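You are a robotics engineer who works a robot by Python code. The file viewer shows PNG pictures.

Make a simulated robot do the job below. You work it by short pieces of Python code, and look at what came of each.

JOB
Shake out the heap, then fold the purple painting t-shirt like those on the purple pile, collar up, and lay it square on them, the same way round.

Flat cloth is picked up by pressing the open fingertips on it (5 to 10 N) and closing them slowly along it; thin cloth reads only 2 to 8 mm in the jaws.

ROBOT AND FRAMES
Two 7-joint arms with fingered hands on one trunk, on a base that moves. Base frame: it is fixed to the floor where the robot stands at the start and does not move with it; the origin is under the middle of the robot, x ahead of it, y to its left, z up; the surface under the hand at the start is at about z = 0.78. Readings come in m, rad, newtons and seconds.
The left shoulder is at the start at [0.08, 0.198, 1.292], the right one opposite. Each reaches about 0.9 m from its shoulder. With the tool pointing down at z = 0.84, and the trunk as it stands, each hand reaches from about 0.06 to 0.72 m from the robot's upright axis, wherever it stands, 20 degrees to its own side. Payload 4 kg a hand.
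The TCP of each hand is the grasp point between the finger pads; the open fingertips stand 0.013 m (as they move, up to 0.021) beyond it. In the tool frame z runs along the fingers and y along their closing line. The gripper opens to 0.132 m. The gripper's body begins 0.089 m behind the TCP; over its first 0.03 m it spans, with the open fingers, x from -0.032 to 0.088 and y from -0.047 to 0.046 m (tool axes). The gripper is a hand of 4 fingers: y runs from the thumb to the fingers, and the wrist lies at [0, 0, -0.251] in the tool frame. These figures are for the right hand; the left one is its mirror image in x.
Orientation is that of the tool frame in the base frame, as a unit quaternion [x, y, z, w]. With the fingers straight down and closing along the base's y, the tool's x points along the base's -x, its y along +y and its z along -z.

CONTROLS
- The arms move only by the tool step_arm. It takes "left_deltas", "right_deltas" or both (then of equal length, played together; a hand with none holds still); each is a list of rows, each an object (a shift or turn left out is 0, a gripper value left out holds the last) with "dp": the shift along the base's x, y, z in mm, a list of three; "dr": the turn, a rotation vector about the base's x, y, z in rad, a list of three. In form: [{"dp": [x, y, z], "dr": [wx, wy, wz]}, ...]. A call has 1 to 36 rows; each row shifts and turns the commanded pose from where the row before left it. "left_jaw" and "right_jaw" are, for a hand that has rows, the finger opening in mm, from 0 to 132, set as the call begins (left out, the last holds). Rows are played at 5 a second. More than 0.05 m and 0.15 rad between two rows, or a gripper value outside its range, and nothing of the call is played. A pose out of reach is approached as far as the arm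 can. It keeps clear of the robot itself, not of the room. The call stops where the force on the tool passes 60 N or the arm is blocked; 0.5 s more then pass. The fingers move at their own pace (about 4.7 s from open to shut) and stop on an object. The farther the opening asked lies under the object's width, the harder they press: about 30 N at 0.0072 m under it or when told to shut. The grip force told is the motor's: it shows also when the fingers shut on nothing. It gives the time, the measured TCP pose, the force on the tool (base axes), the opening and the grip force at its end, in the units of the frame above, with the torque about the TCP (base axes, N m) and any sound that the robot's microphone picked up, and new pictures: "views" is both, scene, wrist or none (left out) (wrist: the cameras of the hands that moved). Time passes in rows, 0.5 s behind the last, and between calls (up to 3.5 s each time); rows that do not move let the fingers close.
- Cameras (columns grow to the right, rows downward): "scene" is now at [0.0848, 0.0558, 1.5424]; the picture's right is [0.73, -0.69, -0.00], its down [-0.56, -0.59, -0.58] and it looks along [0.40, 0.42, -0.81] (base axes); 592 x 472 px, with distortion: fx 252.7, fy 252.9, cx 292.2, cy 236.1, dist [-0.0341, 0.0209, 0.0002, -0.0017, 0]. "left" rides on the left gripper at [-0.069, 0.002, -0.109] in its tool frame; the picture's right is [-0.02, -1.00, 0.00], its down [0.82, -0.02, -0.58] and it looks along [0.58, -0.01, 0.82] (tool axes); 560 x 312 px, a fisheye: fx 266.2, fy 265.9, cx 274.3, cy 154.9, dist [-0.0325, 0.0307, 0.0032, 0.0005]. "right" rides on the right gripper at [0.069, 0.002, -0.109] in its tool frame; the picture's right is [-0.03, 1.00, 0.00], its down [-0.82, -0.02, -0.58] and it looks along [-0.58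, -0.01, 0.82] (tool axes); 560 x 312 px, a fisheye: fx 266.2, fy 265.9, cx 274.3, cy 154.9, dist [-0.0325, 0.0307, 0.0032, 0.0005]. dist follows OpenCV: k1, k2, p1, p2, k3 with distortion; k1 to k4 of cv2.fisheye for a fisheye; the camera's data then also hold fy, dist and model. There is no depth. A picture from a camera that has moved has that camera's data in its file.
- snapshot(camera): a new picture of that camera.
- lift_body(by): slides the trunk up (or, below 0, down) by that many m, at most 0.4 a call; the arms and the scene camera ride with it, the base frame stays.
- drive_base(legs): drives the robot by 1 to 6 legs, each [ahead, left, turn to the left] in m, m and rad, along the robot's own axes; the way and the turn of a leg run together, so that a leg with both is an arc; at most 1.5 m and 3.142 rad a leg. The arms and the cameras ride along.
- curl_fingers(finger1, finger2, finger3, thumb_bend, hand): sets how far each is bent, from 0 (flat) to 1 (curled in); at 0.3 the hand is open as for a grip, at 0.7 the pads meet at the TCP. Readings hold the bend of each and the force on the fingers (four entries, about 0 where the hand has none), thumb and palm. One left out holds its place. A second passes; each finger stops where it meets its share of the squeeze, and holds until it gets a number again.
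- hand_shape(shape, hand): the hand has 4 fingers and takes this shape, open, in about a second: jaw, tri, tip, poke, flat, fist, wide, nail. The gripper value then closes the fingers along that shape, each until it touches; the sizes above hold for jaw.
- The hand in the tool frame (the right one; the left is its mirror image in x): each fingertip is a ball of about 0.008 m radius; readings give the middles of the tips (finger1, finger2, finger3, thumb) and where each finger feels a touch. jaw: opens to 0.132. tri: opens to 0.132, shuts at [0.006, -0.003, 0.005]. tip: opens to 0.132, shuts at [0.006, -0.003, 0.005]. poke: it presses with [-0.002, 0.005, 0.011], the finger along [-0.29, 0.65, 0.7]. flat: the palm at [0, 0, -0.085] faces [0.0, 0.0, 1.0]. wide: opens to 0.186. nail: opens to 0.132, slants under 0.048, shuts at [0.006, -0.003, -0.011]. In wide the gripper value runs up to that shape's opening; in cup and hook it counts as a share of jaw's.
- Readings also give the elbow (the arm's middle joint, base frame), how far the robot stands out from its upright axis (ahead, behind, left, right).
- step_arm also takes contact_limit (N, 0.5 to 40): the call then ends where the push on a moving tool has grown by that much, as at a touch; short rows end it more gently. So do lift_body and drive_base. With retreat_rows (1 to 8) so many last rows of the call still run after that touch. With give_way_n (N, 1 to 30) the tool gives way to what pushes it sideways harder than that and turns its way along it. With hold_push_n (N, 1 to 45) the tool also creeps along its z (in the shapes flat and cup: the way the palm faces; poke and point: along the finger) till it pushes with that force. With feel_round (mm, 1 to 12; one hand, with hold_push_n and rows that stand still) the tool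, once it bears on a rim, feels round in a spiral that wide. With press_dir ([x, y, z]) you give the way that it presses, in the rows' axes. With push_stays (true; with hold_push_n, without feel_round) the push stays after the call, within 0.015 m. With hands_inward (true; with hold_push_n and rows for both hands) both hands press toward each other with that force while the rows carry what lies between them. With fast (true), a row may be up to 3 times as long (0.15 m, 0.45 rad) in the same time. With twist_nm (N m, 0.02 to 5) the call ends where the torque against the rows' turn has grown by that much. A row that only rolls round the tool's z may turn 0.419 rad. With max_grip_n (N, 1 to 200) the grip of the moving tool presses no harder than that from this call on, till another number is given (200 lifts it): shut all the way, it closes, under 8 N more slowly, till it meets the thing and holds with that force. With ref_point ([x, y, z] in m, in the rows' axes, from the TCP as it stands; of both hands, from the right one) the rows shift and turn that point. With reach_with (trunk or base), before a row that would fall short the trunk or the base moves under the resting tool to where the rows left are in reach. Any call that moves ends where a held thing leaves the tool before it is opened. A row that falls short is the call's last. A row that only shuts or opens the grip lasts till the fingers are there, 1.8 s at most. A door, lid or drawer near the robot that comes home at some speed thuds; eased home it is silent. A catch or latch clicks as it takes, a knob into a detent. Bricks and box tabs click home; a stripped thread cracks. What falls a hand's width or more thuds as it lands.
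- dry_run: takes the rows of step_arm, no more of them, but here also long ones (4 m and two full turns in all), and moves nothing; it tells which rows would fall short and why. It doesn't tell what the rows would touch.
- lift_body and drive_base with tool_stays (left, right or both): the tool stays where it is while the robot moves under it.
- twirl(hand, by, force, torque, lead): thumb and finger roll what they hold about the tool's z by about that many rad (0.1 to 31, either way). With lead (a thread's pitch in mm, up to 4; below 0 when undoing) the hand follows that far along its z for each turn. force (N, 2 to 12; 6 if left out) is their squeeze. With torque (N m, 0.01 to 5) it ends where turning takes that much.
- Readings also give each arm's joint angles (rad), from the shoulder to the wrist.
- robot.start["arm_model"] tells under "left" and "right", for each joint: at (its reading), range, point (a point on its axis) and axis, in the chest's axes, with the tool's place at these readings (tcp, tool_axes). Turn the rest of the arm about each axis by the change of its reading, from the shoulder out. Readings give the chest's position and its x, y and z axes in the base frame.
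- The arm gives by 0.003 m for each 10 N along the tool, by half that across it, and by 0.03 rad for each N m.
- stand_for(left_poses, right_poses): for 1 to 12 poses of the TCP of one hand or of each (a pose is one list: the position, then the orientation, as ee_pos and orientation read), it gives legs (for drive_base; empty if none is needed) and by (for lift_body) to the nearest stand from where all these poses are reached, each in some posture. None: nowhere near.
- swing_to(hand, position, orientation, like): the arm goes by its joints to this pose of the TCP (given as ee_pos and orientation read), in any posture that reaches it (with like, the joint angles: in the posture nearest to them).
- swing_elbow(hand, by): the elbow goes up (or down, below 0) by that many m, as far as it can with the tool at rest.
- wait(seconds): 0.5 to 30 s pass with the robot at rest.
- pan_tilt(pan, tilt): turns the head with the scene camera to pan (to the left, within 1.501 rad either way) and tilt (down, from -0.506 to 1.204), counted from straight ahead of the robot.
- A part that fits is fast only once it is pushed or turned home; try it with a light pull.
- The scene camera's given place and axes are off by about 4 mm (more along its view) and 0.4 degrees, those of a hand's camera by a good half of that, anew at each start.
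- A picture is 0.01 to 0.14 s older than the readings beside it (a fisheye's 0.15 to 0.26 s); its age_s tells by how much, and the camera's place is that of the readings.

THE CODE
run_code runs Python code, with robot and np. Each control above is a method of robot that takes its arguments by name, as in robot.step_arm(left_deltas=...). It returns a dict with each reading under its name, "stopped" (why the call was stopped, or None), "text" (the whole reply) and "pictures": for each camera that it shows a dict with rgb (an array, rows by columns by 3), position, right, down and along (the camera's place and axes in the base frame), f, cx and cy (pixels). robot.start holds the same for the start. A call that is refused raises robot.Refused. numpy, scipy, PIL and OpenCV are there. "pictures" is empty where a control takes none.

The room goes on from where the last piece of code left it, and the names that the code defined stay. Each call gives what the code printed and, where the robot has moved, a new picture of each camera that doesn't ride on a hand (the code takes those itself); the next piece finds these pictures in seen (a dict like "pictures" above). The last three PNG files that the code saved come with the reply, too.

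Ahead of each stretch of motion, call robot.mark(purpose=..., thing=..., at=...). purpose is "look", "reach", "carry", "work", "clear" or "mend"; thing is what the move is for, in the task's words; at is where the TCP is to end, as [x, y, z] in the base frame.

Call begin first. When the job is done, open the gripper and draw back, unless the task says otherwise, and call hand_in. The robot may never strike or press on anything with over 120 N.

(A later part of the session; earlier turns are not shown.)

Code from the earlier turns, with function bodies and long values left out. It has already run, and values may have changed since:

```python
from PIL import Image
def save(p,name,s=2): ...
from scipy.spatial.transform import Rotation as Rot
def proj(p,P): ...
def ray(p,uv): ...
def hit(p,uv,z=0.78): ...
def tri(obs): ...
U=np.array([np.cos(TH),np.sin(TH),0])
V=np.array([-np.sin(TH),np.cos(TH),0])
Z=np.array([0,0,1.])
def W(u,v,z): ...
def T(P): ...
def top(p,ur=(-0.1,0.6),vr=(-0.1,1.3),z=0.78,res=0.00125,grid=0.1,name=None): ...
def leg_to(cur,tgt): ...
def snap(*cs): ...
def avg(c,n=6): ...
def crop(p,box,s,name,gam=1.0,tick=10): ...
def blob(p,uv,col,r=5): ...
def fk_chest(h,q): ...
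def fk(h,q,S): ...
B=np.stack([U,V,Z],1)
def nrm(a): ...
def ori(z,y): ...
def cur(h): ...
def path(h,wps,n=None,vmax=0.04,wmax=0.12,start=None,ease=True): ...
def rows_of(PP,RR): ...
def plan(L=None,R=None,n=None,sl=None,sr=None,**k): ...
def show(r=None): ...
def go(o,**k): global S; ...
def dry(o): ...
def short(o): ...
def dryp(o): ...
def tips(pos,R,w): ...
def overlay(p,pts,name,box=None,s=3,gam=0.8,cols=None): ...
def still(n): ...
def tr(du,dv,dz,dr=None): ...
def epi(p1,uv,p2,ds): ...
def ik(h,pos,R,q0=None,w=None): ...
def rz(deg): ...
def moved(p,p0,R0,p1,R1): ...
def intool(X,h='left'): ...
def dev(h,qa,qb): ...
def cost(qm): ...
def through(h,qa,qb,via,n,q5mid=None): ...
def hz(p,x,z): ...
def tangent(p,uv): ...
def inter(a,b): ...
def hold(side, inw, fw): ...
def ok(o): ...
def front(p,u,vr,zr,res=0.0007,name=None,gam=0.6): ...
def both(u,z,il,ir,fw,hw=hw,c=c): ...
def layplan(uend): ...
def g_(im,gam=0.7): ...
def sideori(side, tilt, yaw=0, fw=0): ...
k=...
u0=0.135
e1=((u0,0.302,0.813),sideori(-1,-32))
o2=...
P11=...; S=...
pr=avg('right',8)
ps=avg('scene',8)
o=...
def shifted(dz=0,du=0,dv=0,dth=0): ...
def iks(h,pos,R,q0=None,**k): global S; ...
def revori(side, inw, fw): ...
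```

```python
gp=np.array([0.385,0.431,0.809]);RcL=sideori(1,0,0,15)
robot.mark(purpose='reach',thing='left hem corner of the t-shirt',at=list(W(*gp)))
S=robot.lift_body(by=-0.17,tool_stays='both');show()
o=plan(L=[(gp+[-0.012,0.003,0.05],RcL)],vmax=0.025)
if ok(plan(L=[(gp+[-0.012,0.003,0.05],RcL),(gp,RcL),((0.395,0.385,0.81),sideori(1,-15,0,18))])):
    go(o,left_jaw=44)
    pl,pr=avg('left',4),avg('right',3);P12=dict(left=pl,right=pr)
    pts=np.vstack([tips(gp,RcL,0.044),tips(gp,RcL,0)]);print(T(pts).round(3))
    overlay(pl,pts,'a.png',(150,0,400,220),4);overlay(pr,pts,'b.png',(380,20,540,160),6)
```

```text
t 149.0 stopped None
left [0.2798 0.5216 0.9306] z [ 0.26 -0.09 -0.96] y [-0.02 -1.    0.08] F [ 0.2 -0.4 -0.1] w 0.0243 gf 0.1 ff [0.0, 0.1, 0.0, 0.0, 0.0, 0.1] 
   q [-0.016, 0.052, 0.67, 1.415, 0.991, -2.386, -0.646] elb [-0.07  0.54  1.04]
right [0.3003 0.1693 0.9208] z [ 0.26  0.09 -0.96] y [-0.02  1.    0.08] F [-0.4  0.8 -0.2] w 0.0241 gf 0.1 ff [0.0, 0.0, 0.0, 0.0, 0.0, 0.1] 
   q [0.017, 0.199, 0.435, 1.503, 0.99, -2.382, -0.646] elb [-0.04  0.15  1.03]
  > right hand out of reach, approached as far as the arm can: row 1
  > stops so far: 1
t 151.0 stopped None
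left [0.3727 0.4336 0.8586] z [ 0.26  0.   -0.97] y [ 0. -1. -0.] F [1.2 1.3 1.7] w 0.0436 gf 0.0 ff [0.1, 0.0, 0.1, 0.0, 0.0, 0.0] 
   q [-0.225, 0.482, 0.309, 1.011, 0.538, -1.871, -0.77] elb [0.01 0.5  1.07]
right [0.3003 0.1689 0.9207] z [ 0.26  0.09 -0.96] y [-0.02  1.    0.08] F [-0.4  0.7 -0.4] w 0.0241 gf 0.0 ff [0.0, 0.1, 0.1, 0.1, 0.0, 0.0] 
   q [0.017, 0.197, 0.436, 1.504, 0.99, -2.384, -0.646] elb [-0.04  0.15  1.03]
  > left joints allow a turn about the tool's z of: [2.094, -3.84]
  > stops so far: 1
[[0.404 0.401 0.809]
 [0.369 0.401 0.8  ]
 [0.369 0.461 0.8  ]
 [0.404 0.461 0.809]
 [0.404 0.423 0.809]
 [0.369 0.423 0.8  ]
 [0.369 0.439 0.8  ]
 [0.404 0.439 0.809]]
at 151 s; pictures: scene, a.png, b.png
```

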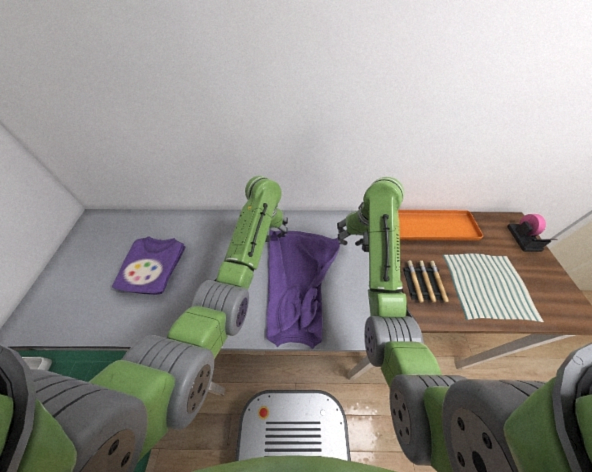

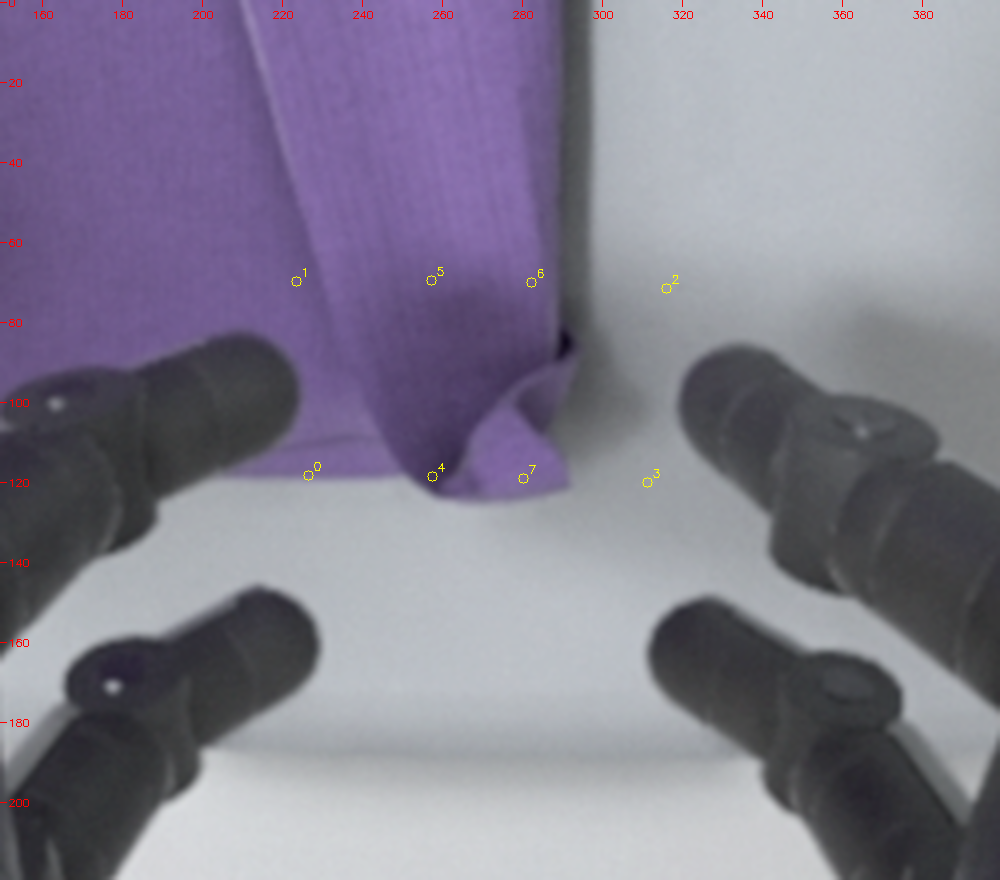

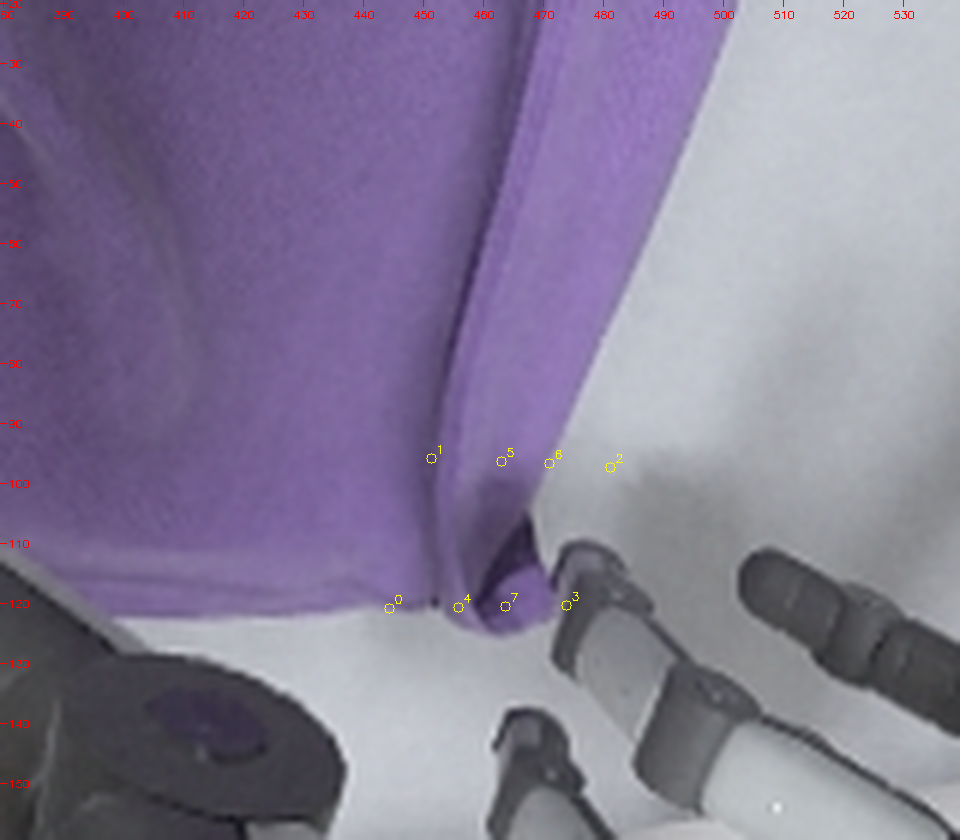

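```python
gp=np.array([0.4135,0.433,0.8135])
print(T(tips(gp,RcL,0.044)).round(3))
if ok(plan(L=[(gp,RcL),((0.422,0.385,0.812),sideori(1,-15,0,18))])):
    S=robot.step_arm(**plan(L=[(gp+[-0.012,0,0.018],RcL),(gp,RcL)],vmax=0.018))
    go(dict(left_deltas=[tr(0,-0.8,0)]*8+still(1)),left_jaw=0)
    pl,pr=avg('left',2),avg('right',2)
    crop(pl,(150,0,400,220),4,'a.png',0.8,20);crop(pr,(380,20,540,160),6,'b.png',0.8,20)
```

```text
[[0.432 0.403 0.813]
 [0.397 0.403 0.804]
 [0.397 0.463 0.804]
 [0.432 0.463 0.813]]
left hand would fall short: row 5, 6 (row 5: the arm is stretched; short by 0.003 m and 0.017 rad; the last pose is in reach with the trunk moved by -0.05 m; with reach_with the robot looks for a place from which the rows are in reach)
left fingertips at the last pose, as now bent (base frame): [[0.696, 0.522, 0.794], [0.728, 0.533, 0.806], [0.704, 0.586, 0.821], [0.671, 0.574, 0.809]]
at 151 s; pictures: scene
```

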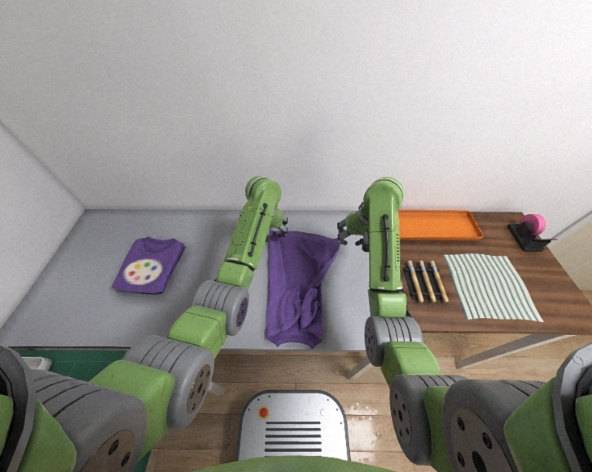

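```python
RcL=sideori(1,0,0,24);gp=np.array([0.4115,0.433,0.816])
print(T(tips(gp,RcL,0.044)).round(3))
if ok(plan(L=[(gp,RcL),((0.42,0.378,0.812),sideori(1,-20,0,26))])):
    S=robot.step_arm(**plan(L=[(gp+[-0.012,0,0.018],RcL),(gp,RcL)],vmax=0.018))
    go(dict(left_deltas=[tr(0,-0.8,0)]*8+still(1)),left_jaw=0)
    pl,pr=avg('left',2),avg('right',2)
    crop(pl,(150,0,400,220),4,'a.png',0.8,20);crop(pr,(380,20,540,160),6,'b.png',0.8,20)
```

```text
[[0.43  0.403 0.819]
 [0.397 0.403 0.804]
 [0.397 0.463 0.804]
 [0.43  0.463 0.819]]
t 156.4 stopped None
left [0.4125 0.4265 0.8158] z [ 0.41 -0.   -0.91] y [-0.01 -1.    0.  ] F [ 0.2 -0.1  0.4] w 0.0 gf 29.8 ff [0.0, 0.0, 0.0, 0.0, 0.0, 0.1] 
   q [-0.234, 0.552, 0.162, 0.923, 0.328, -1.45, -0.925] elb [0.01 0.49 1.06]
right [0.3004 0.1689 0.9207] z [ 0.26  0.09 -0.96] y [-0.02  1.    0.08] F [-0.6  0.6 -0.5] w 0.0241 gf 0.0 ff [0.1, 0.1, 0.1, 0.0, 0.0, 0.0] 
   q [0.017, 0.197, 0.435, 1.504, 0.99, -2.384, -0.646] elb [-0.04  0.15  1.03]
  > left joints allow a turn about the tool's z of: [2.094, -3.84]
  > stops so far: 1
at 156 s; pictures: scene, a.png, b.png
```

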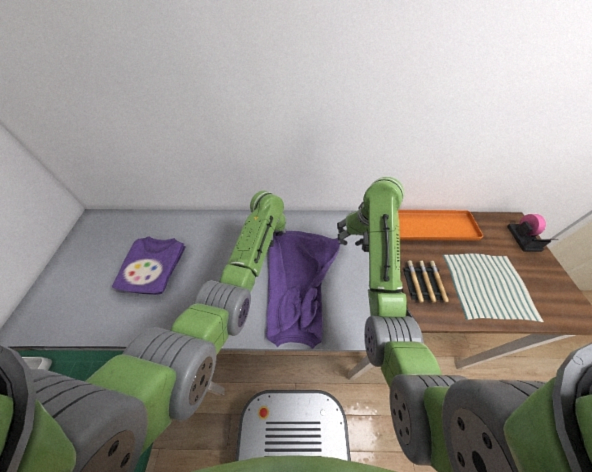

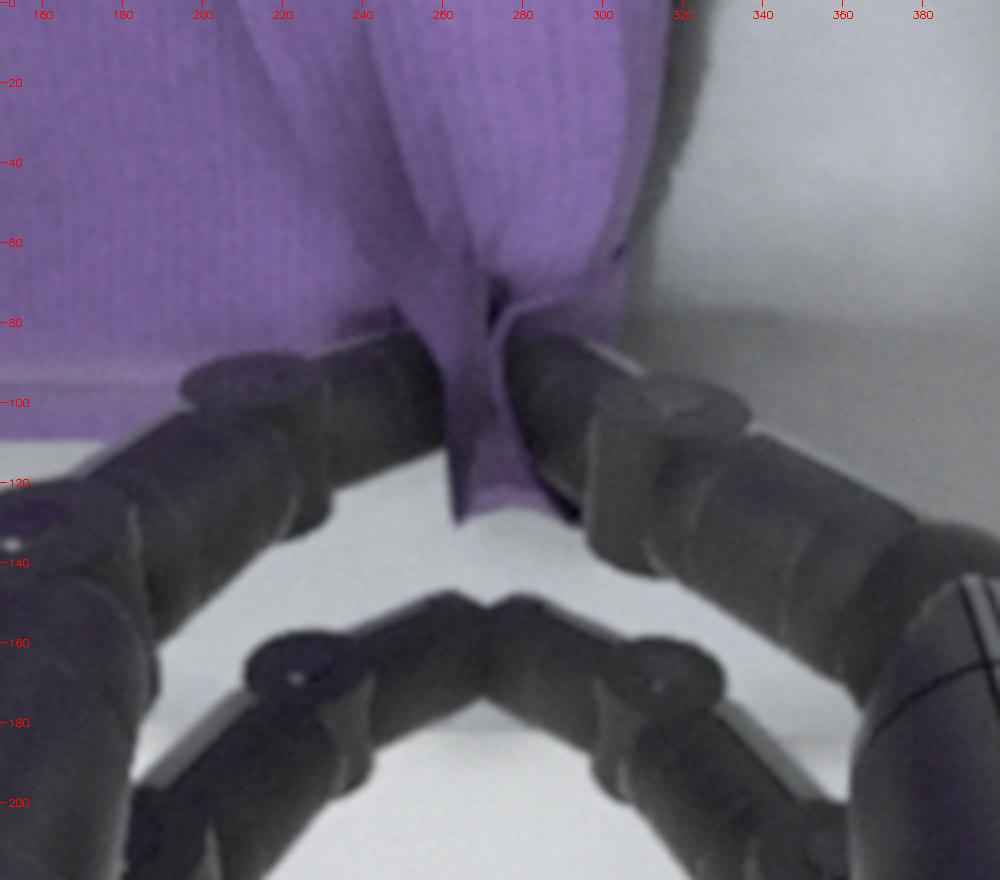

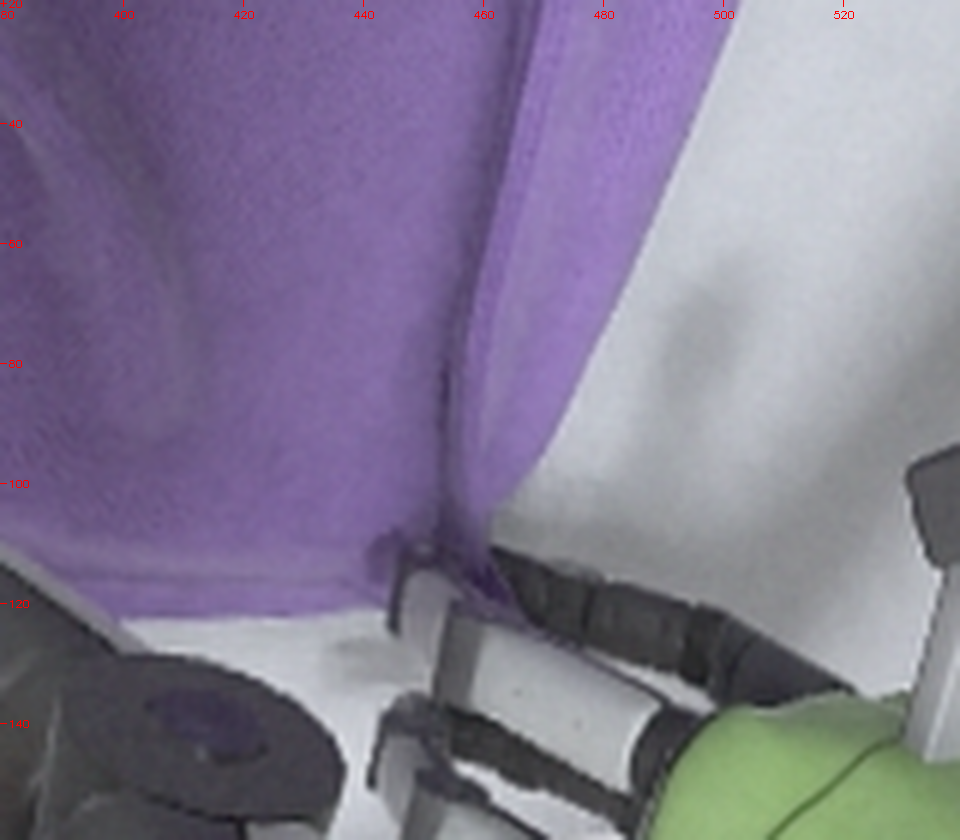

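```python
robot.mark(purpose='work',thing='t-shirt: fold the left hem corner in',at=list(W(0.418,0.388,0.815)))
e1=((0.418,0.388,0.815),sideori(1,-20,0,26))
o=plan(L=[((0.415,0.41,0.826),sideori(1,-10,0,25)),e1],vmax=0.012,wmax=0.08)
if ok(o):
    go(o)
    pl,pr=avg('left',3),avg('right',2)
    save(pl,'a.png');kk=dict(ur=(0.2,0.48),vr=(0.28,0.5),z=0.79,res=0.0005,grid=0.05)
    Image.fromarray(g_(np.hstack([top(pl,**kk),top(pr,**kk)]))).save('b.png')
```

```text
t 158.8 stopped None
left [0.4171 0.3882 0.8153] z [ 0.41  0.34 -0.85] y [ 0.15 -0.94 -0.31] F [ 0.5 -0.2  2.5] w 0.0 gf 30.1 ff [0.1, 0.0, 0.1, 0.0, 0.0, 0.0] 
   q [-0.445, 0.902, -0.044, 0.52, -0.157, -1.382, -0.504] elb [0.04 0.43 1.12]
right [0.3005 0.1685 0.9205] z [ 0.26  0.09 -0.96] y [-0.02  1.    0.08] F [-0.6  0.5 -0.5] w 0.0241 gf 0.1 ff [0.1, 0.0, 0.0, 0.1, 0.0, 0.0] 
   q [0.017, 0.197, 0.436, 1.504, 0.991, -2.386, -0.644] elb [-0.04  0.15  1.03]
  > left joints allow a turn about the tool's z of: [2.443, -3.491]
  > stops so far: 1
at 159 s; pictures: scene, a.png, b.png
```

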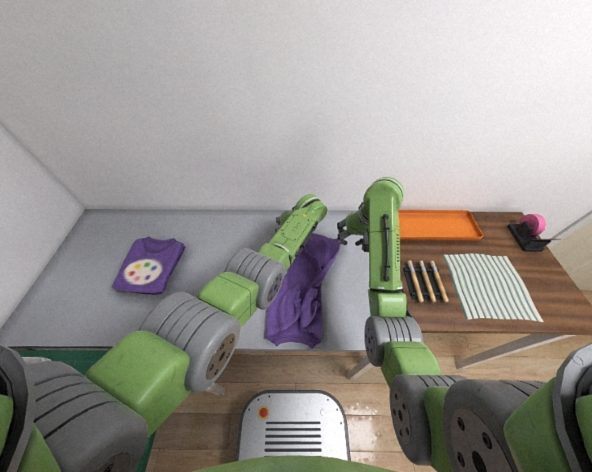

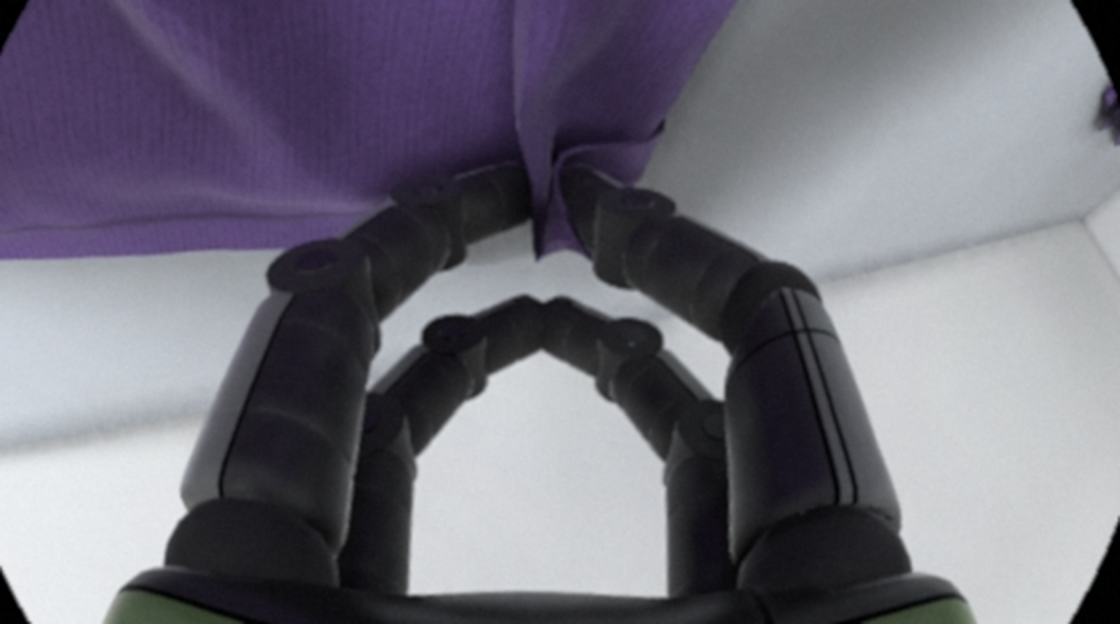

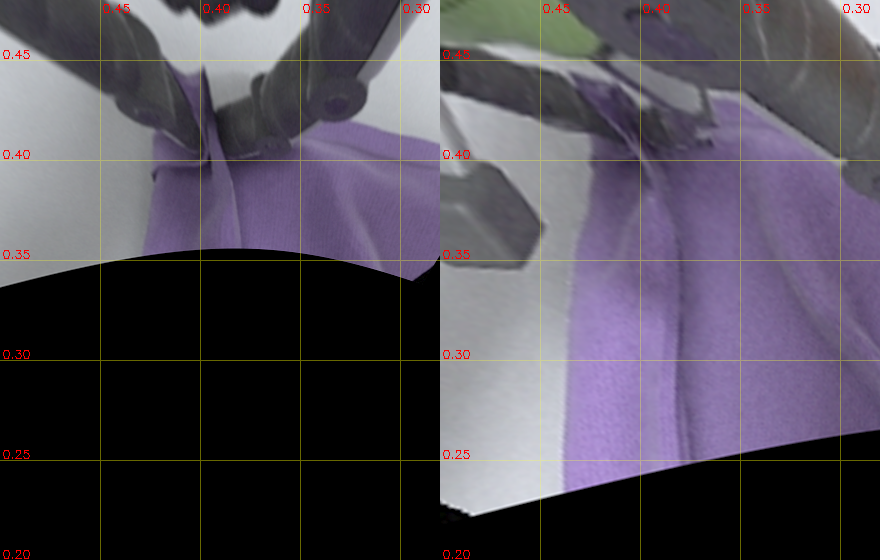

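```python
robot.mark(purpose='clear',thing='left hem corner of the t-shirt',at=list(W(0.15,0.56,0.93)))
gp=np.array([0.358,0.188,0.799]);RcR=sideori(-1,0,0,4)
Lw=[((0.407,0.368,0.832),sideori(1,-18,0,26)),((0.36,0.40,0.90),sideori(1,-5,0,22)),((0.15,0.56,0.92),revori(1,15,5))]
Rw=[(gp+[-0.004,-0.003,0.045],RcR)]
o=plan(L=Lw,R=Rw,vmax=0.028)
if ok(o):
    S=robot.step_arm(left_deltas=still(4),left_jaw=22)
    go(o,right_jaw=30)
    ps,pl,pr=avg('scene',4),avg('left',3),avg('right',3)
    pts=np.vstack([tips(gp,RcR,0.03),tips(gp,RcR,0)]);print(T(pts).round(3))
    overlay(pr,pts,'b.png',(150,0,400,220),4);Image.fromarray(g_(top(ps,**k))).save('a.png');save(pl,'left.png')
    print(ok(plan(R=[(gp,RcR),((0.375,0.26,0.86),sideori(-1,-10,0,12)),((0.40,0.325,0.815),sideori(-1,-22,0,22))])))
```

```text
t 166.1 stopped None
left [0.1502 0.5601 0.9207] z [ 0.08 -0.26 -0.96] y [-1.   -0.01 -0.08] F [1.2 2.3 1.7] w 0.0229 gf 0.1 ff [0.0, 0.0, 0.0, 0.0, 0.1, 0.0] 
   q [0.223, -0.396, 1.044, 1.442, 1.559, -2.806, -1.988] elb [-0.15  0.56  1.04]
right [0.3543 0.187  0.8435] z [ 0.07  0.   -1.  ] y [-0.01  1.    0.  ] F [-0.8  2.  -1.1] w 0.0288 gf 0.1 ff [0.1, 0.1, 0.1, 0.0, 0.1, 0.0] 
   q [-0.054, 0.635, 0.065, 1.073, 0.716, -2.1, -0.791] elb [0.03 0.17 1.07]
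  > left joints allow a turn about the tool's z of: [1.047, -2.618]
  > right joints allow a turn about the tool's z of: [3.84, -2.094]
  > stops so far: 1
[[0.34  0.211 0.793]
 [0.376 0.211 0.795]
 [0.376 0.165 0.795]
 [0.34  0.165 0.793]
 [0.34  0.196 0.793]
 [0.376 0.196 0.795]
 [0.376 0.18  0.795]
 [0.34  0.18  0.793]]
True
at 166 s; pictures: scene, b.png, a.png, left.png
```

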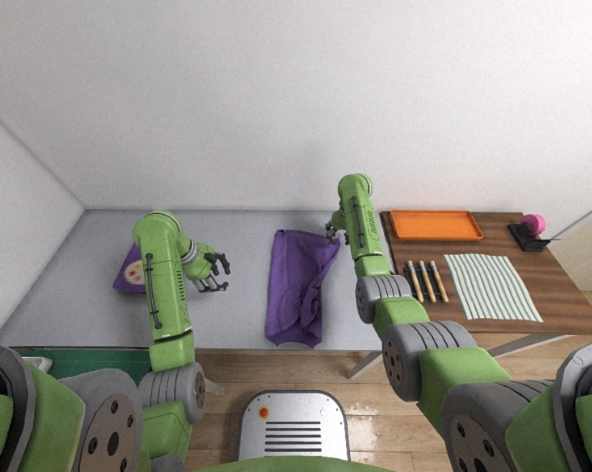

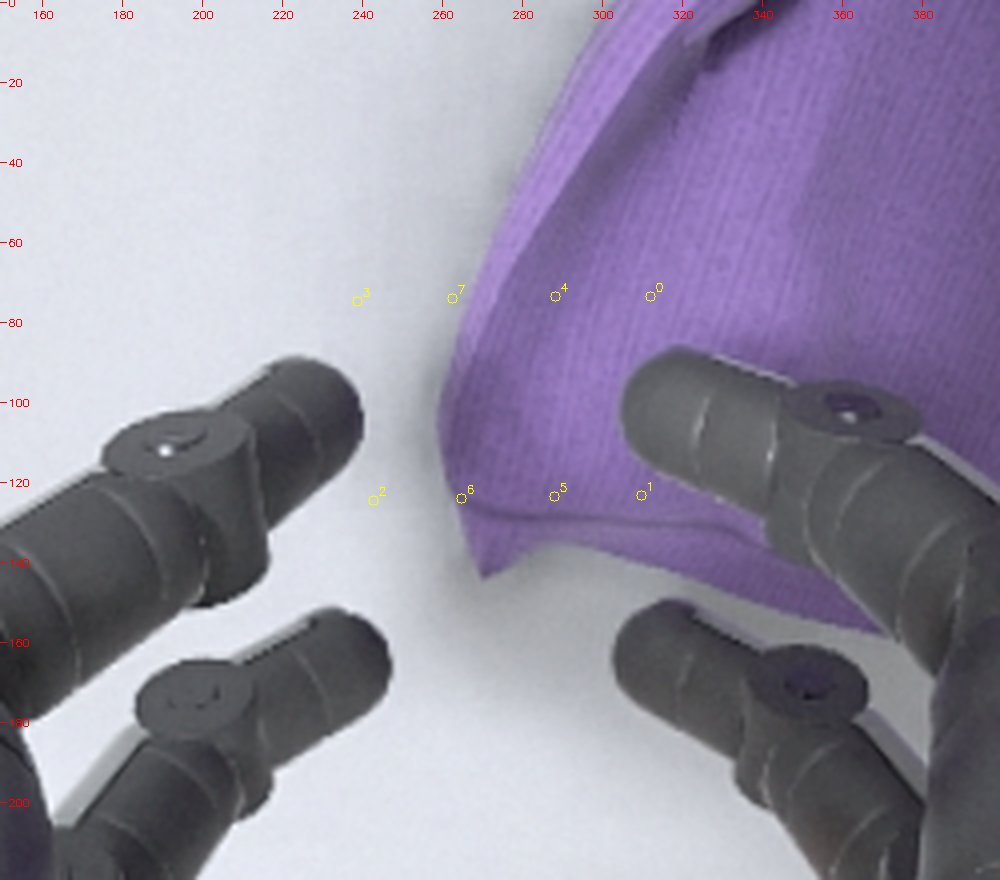

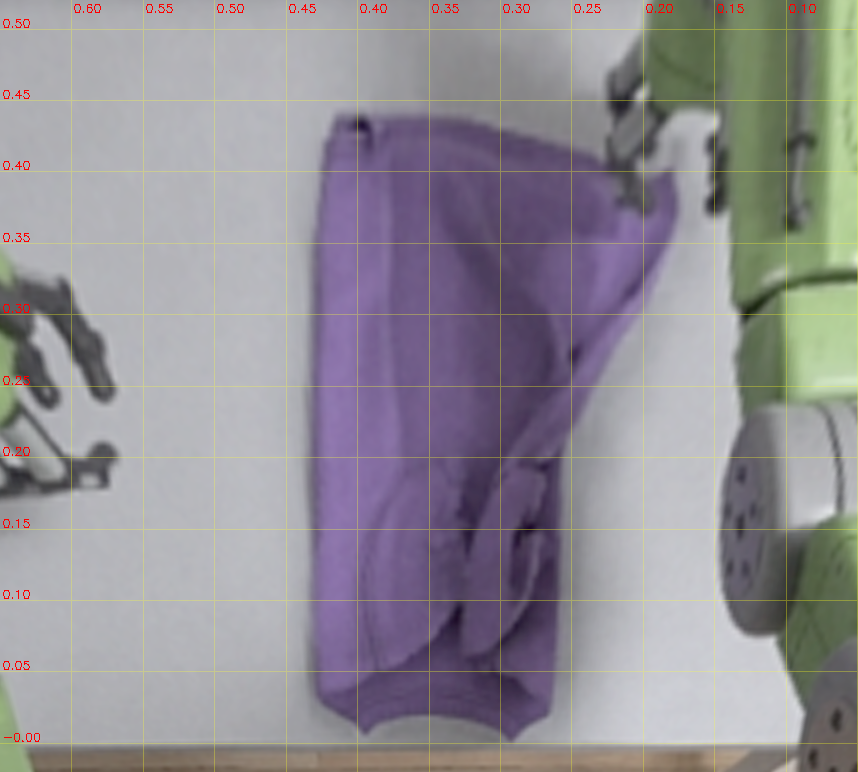

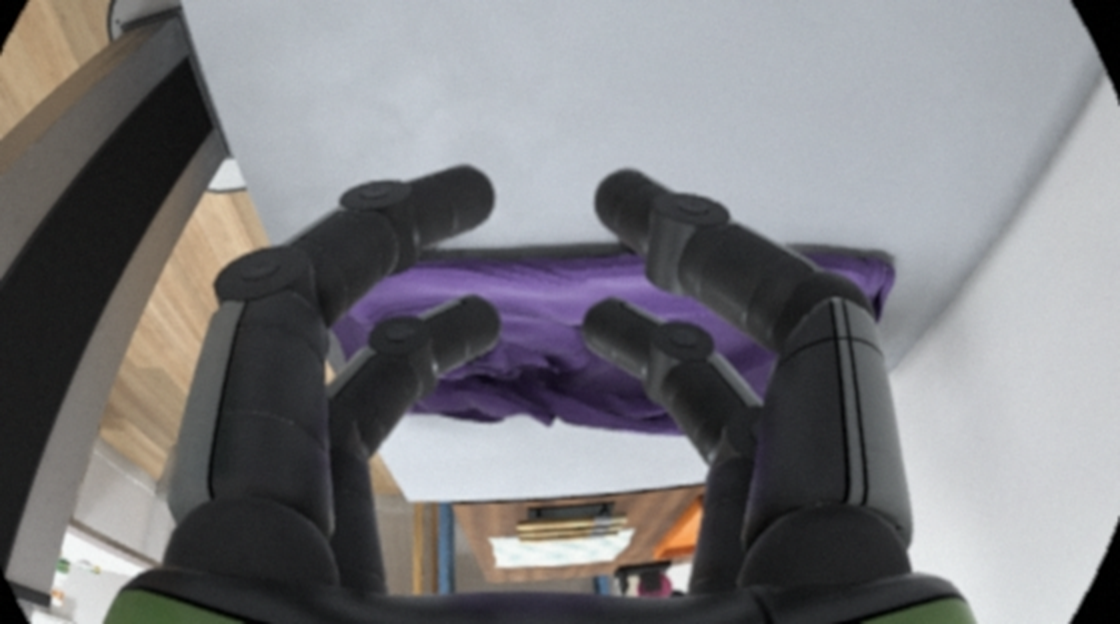

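```python
gp=np.array([0.358,0.190,0.799])
robot.mark(purpose='reach',thing='right hem corner of the t-shirt',at=list(W(*gp)))
S=robot.step_arm(**plan(R=[(gp,RcR)],vmax=0.02))
go(dict(right_deltas=[tr(0,0,-1.5),tr(0,0,-1)]+still(2)),hold_push_n=6)
if S['right_force'][2]>3:
    go(dict(right_deltas=[tr(0,1.5,0)]*6+still(2)),hold_push_n=6,right_jaw=0)
    pr,=snap('right');save(pr,'a.png',1.5)
    e1=((0.399,0.312,0.815),sideori(-1,-22,8,15))
    o=plan(R=[((0.38,0.205,0.825),sideori(-1,-2,4,7)),((0.395,0.25,0.852),sideori(-1,-10,8,12)),((0.399,0.29,0.84),sideori(-1,-17,8,15)),e1],vmax=0.015)
    if ok(o):
        robot.mark(purpose='work',thing='t-shirt: fold the right hem corner in',at=list(W(*e1[0])))
        go(o)
        ps,pl,pr=avg('scene',3),avg('left',2),avg('right',2)
        Image.fromarray(g_(top(ps,**k))).save('b.png');save(pr,'right.png')
```

```text
t 168.6 stopped None
left [0.1494 0.5605 0.9204] z [ 0.08 -0.26 -0.96] y [-1.   -0.01 -0.08] F [0.3 1.7 1.6] w 0.0229 gf 0.2 ff [0.1, 0.1, 0.0, 0.1, 0.1, 0.0] 
   q [0.223, -0.393, 1.04, 1.442, 1.557, -2.805, -1.99] elb [-0.15  0.56  1.04]
right [0.3588 0.1905 0.796 ] z [ 0.07 -0.   -1.  ] y [ 0.  1. -0.] F [-0.7  1.9  6.7] w 0.0293 gf 0.1 ff [0.0, 0.1, 0.0, 0.0, 0.0, 0.0] 
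   q [-0.061, 0.703, -0.03, 0.929, 0.583, -1.859, -0.901] elb [0.03 0.17 1.07]
  > right joints allow a turn about the tool's z of: [3.84, -2.094]
  > stops so far: 1
t 170.9 stopped None
left [0.1496 0.5604 0.9205] z [ 0.08 -0.26 -0.96] y [-1.   -0.01 -0.08] F [-0.2  1.2  1.6] w 0.0229 gf 0.0 ff [0.0, 0.0, 0.0, 0.0, 0.0, 0.1] 
   q [0.223, -0.394, 1.042, 1.442, 1.557, -2.805, -1.988] elb [-0.15  0.56  1.04]
right [0.3593 0.1988 0.7962] z [ 0.07 -0.01 -1.  ] y [ 0.    1.   -0.01] F [0.2 0.7 4.6] w 0.0 gf 30.6 ff [0.0, 0.0, 0.1, 0.0, 0.6, 0.0] 
   q [-0.079, 0.709, -0.03, 0.922, 0.576, -1.855, -0.887] elb [0.04 0.17 1.08]
  > right joints allow a turn about the tool's z of: [3.84, -2.094]
  > stops so far: 1
t 175.0 stopped None
left [0.15   0.5608 0.9203] z [ 0.08 -0.26 -0.96] y [-1.   -0.01 -0.08] F [-0.5  0.5  2.2] w 0.0229 gf 0.1 ff [0.0, 0.0, 0.0, 0.1, 0.1, 0.0] 
   q [0.223, -0.398, 1.047, 1.442, 1.56, -2.808, -1.986] elb [-0.15  0.56  1.04]
right [0.3972 0.3129 0.8126] z [ 0.29 -0.37 -0.88] y [-0.03  0.92 -0.39] F [ 0.4  0.3 -0.5] w 0.0 gf 30.0 ff [0.0, 0.0, 0.0, 0.0, 0.1, 0.0] 
   q [-0.436, 1.15, -0.223, 0.314, -0.124, -1.391, -0.625] elb [0.07 0.28 1.17]
  > right joints allow a turn about the tool's z of: [0.0, 0.0]
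  > stops so far: 1
at 175 s; pictures: scene, a.png, b.png, right.png
```

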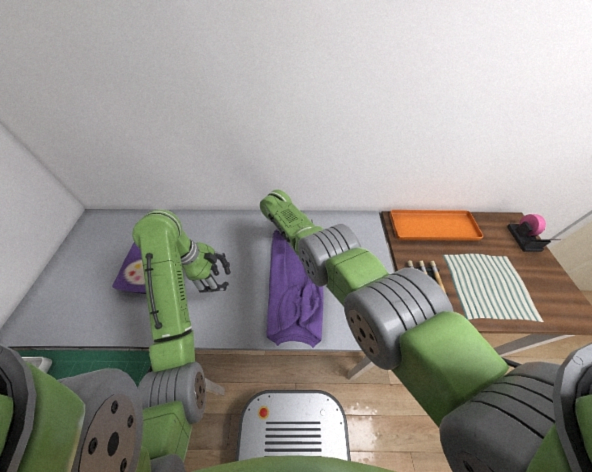

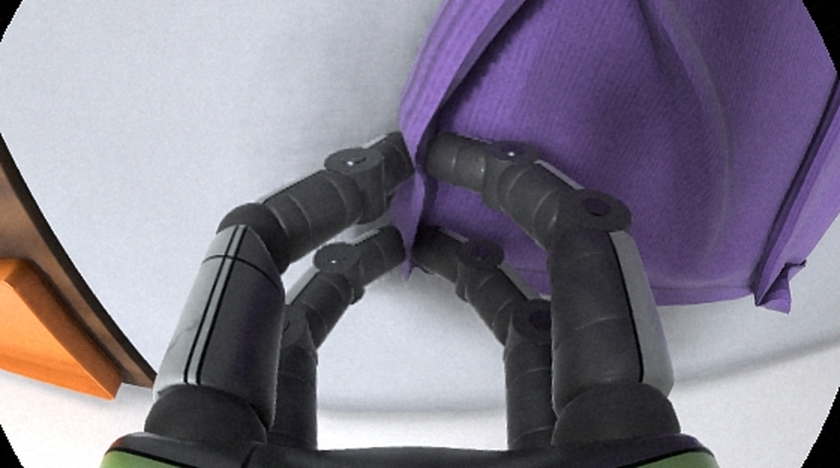

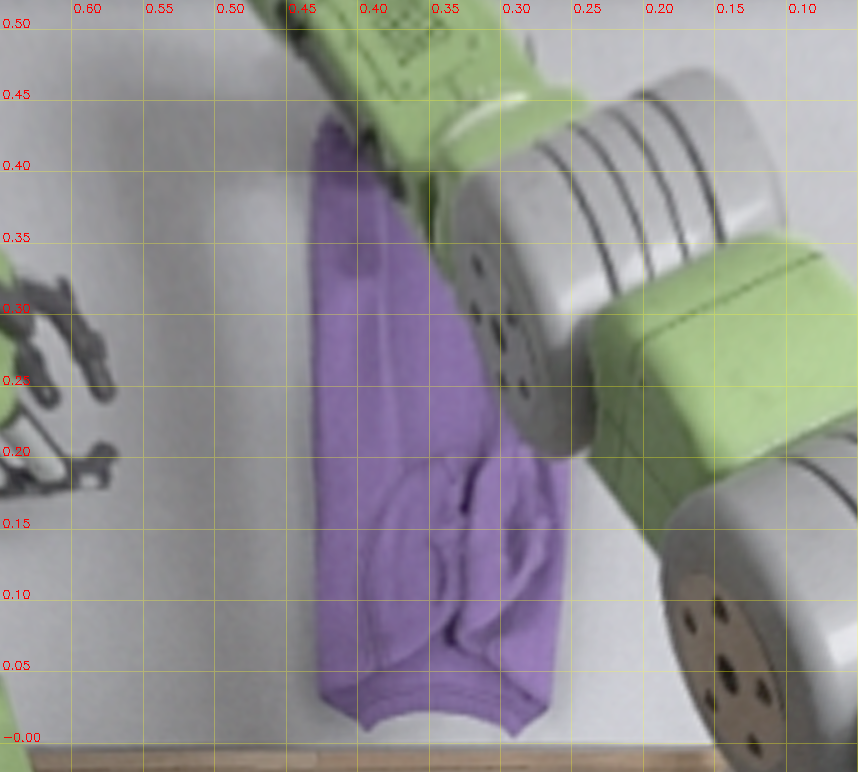

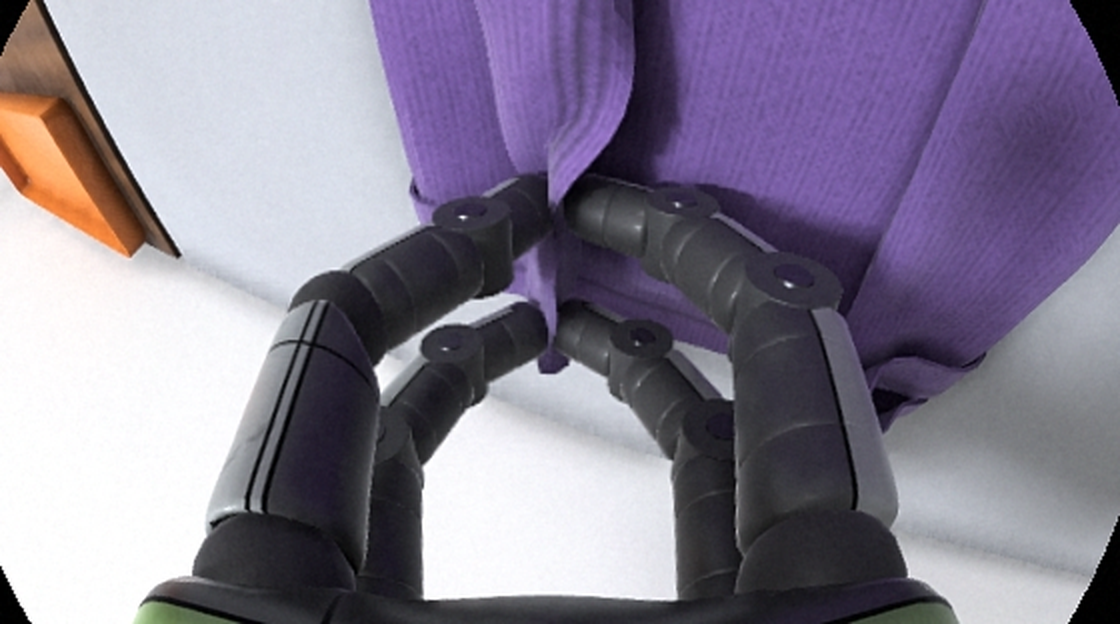

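```python
for uv in [(185,0),(195,50),(206,92),(535,5),(550,100),(492,178),(300,157),(355,173)]:
    print(uv,T(hit(pr,uv,0.79)).round(3))
```

```text
(185, 0) [0.339 0.254 0.79 ]
(195, 50) [0.37  0.254 0.79 ]
(206, 92) [0.4   0.256 0.79 ]
(535, 5) [0.308 0.399 0.79 ]
(550, 100) [0.339 0.429 0.79 ]
(492, 178) [0.396 0.434 0.79 ]
(300, 157) [0.434 0.32  0.79 ]
(355, 173) [0.432 0.356 0.79 ]
at 175 s; pictures: none, as the robot has not moved
```

```python
robot.mark(purpose='clear',thing='right hem corner of the t-shirt',at=list(W(0.37,0.335,0.86)))
o=plan(R=[((0.392,0.334,0.829),sideori(-1,-20,8,17)),((0.37,0.335,0.86),sideori(-1,-10,5,17))],vmax=0.022)
if ok(o):
    S=robot.step_arm(right_deltas=still(4),right_jaw=22)
    S=robot.step_arm(**o)
    S=robot.lift_body(by=0.10);show()
    gL=np.array([0.03,0.433,0.799]);gR=np.array([0.03,0.262,0.799])
    for inw in (0,5,10):
        o=plan(L=[(gL+[0.01,0.01,0.07],revori(1,inw,0)),(gL,revori(1,inw,0))],R=[((0.2,0.23,0.95),sideori(-1,3,-45,5)),(gR+[0.01,-0.01,0.07],revori(-1,inw,0)),(gR,revori(-1,inw,0))])
        print(inw,ok(o))
    print((B.T@sideori(-1,3,-45,5).as_matrix()).round(2))
```

```text
t 180.6 stopped None
left [0.1505 0.5603 1.0204] z [ 0.08 -0.26 -0.96] y [-1.   -0.01 -0.08] F [-0.9 -0.5  1.4] w 0.0229 gf 0.1 ff [0.1, 0.0, 0.0, 0.0, 0.0, 0.0] 
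   q [0.222, -0.393, 1.038, 1.445, 1.56, -2.808, -1.984] elb [-0.15  0.56  1.14]
right [0.3708 0.3336 0.9587] z [ 0.31 -0.17 -0.94] y [-0.03  0.98 -0.19] F [0.5 0.8 0. ] w 0.0214 gf 0.1 ff [0.1, 0.0, 0.1, 0.1, 0.0, 0.0] 
   q [-0.415, 0.621, 0.147, 0.977, 0.297, -1.852, -0.635] elb [0.01 0.25 1.18]
  > stops so far: 1
0 True
5 True
10 True
[[-0.7   0.7   0.12]
 [ 0.71  0.71  0.04]
 [-0.06  0.11 -0.99]]
at 181 s; pictures: scene
```

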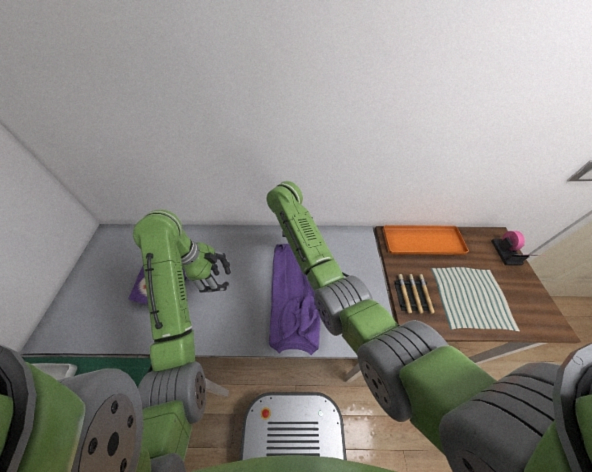

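```python
robot.mark(purpose='reach',thing='shoulders of the t-shirt',at=list(W(*gR)))
o=plan(L=[(gL+[0.012,0.02,0.065],revori(1,4,0))],R=[((0.2,0.235,0.93),sideori(-1,3,50,5)),(gR+[0.012,-0.02,0.065],revori(-1,4,0))],vmax=0.035)
if ok(o):
    go(o,left_jaw=36,right_jaw=36)
    ps,pl,pr=avg('scene',6),avg('left',4),avg('right',4);P13=dict(scene=ps,left=pl,right=pr)
    Image.fromarray(g_(top(ps,**k))).save('a.png')
    kk=dict(ur=(-0.04,0.2),vr=(0.22,0.48),z=0.79,res=0.0004,grid=0.02)
    Image.fromarray(g_(np.hstack([top(pl,**kk),top(pr,**kk)]))).save('b.png')
    Image.fromarray(np.vstack([pl['rgb'],pr['rgb']])).resize((1008,1123),Image.LANCZOS).save('c.png')
```

```text
t 185.0 stopped None
left [0.0414 0.4519 0.8639] z [ 0.   -0.07 -1.  ] y [-1. -0. -0.] F [0.2 2.1 2.3] w 0.0364 gf 0.1 ff [0.0, 0.0, 0.0, 0.1, 0.1, 0.0] 
   q [-0.304, -0.541, 0.578, 1.696, 0.792, -2.117, -2.115] elb [-0.25  0.56  1.1 ]
right [0.0418 0.2421 0.865 ] z [ 0.    0.06 -1.  ] y [-1.  0. -0.] F [-0.7  1.  -0.6] w 0.0351 gf 0.0 ff [0.0, 0.0, 0.0, 0.0, 0.0, 0.0] 
   q [-0.288, -0.375, 0.248, 1.92, 0.848, -2.213, -2.037] elb [-0.25  0.13  1.08]
  > left joints allow a turn about the tool's z of: [0.873, -5.236]
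  > right joints allow a turn about the tool's z of: [5.061, -0.873]
  > stops so far: 1
at 185 s; pictures: scene, a.png, b.png, c.png
```

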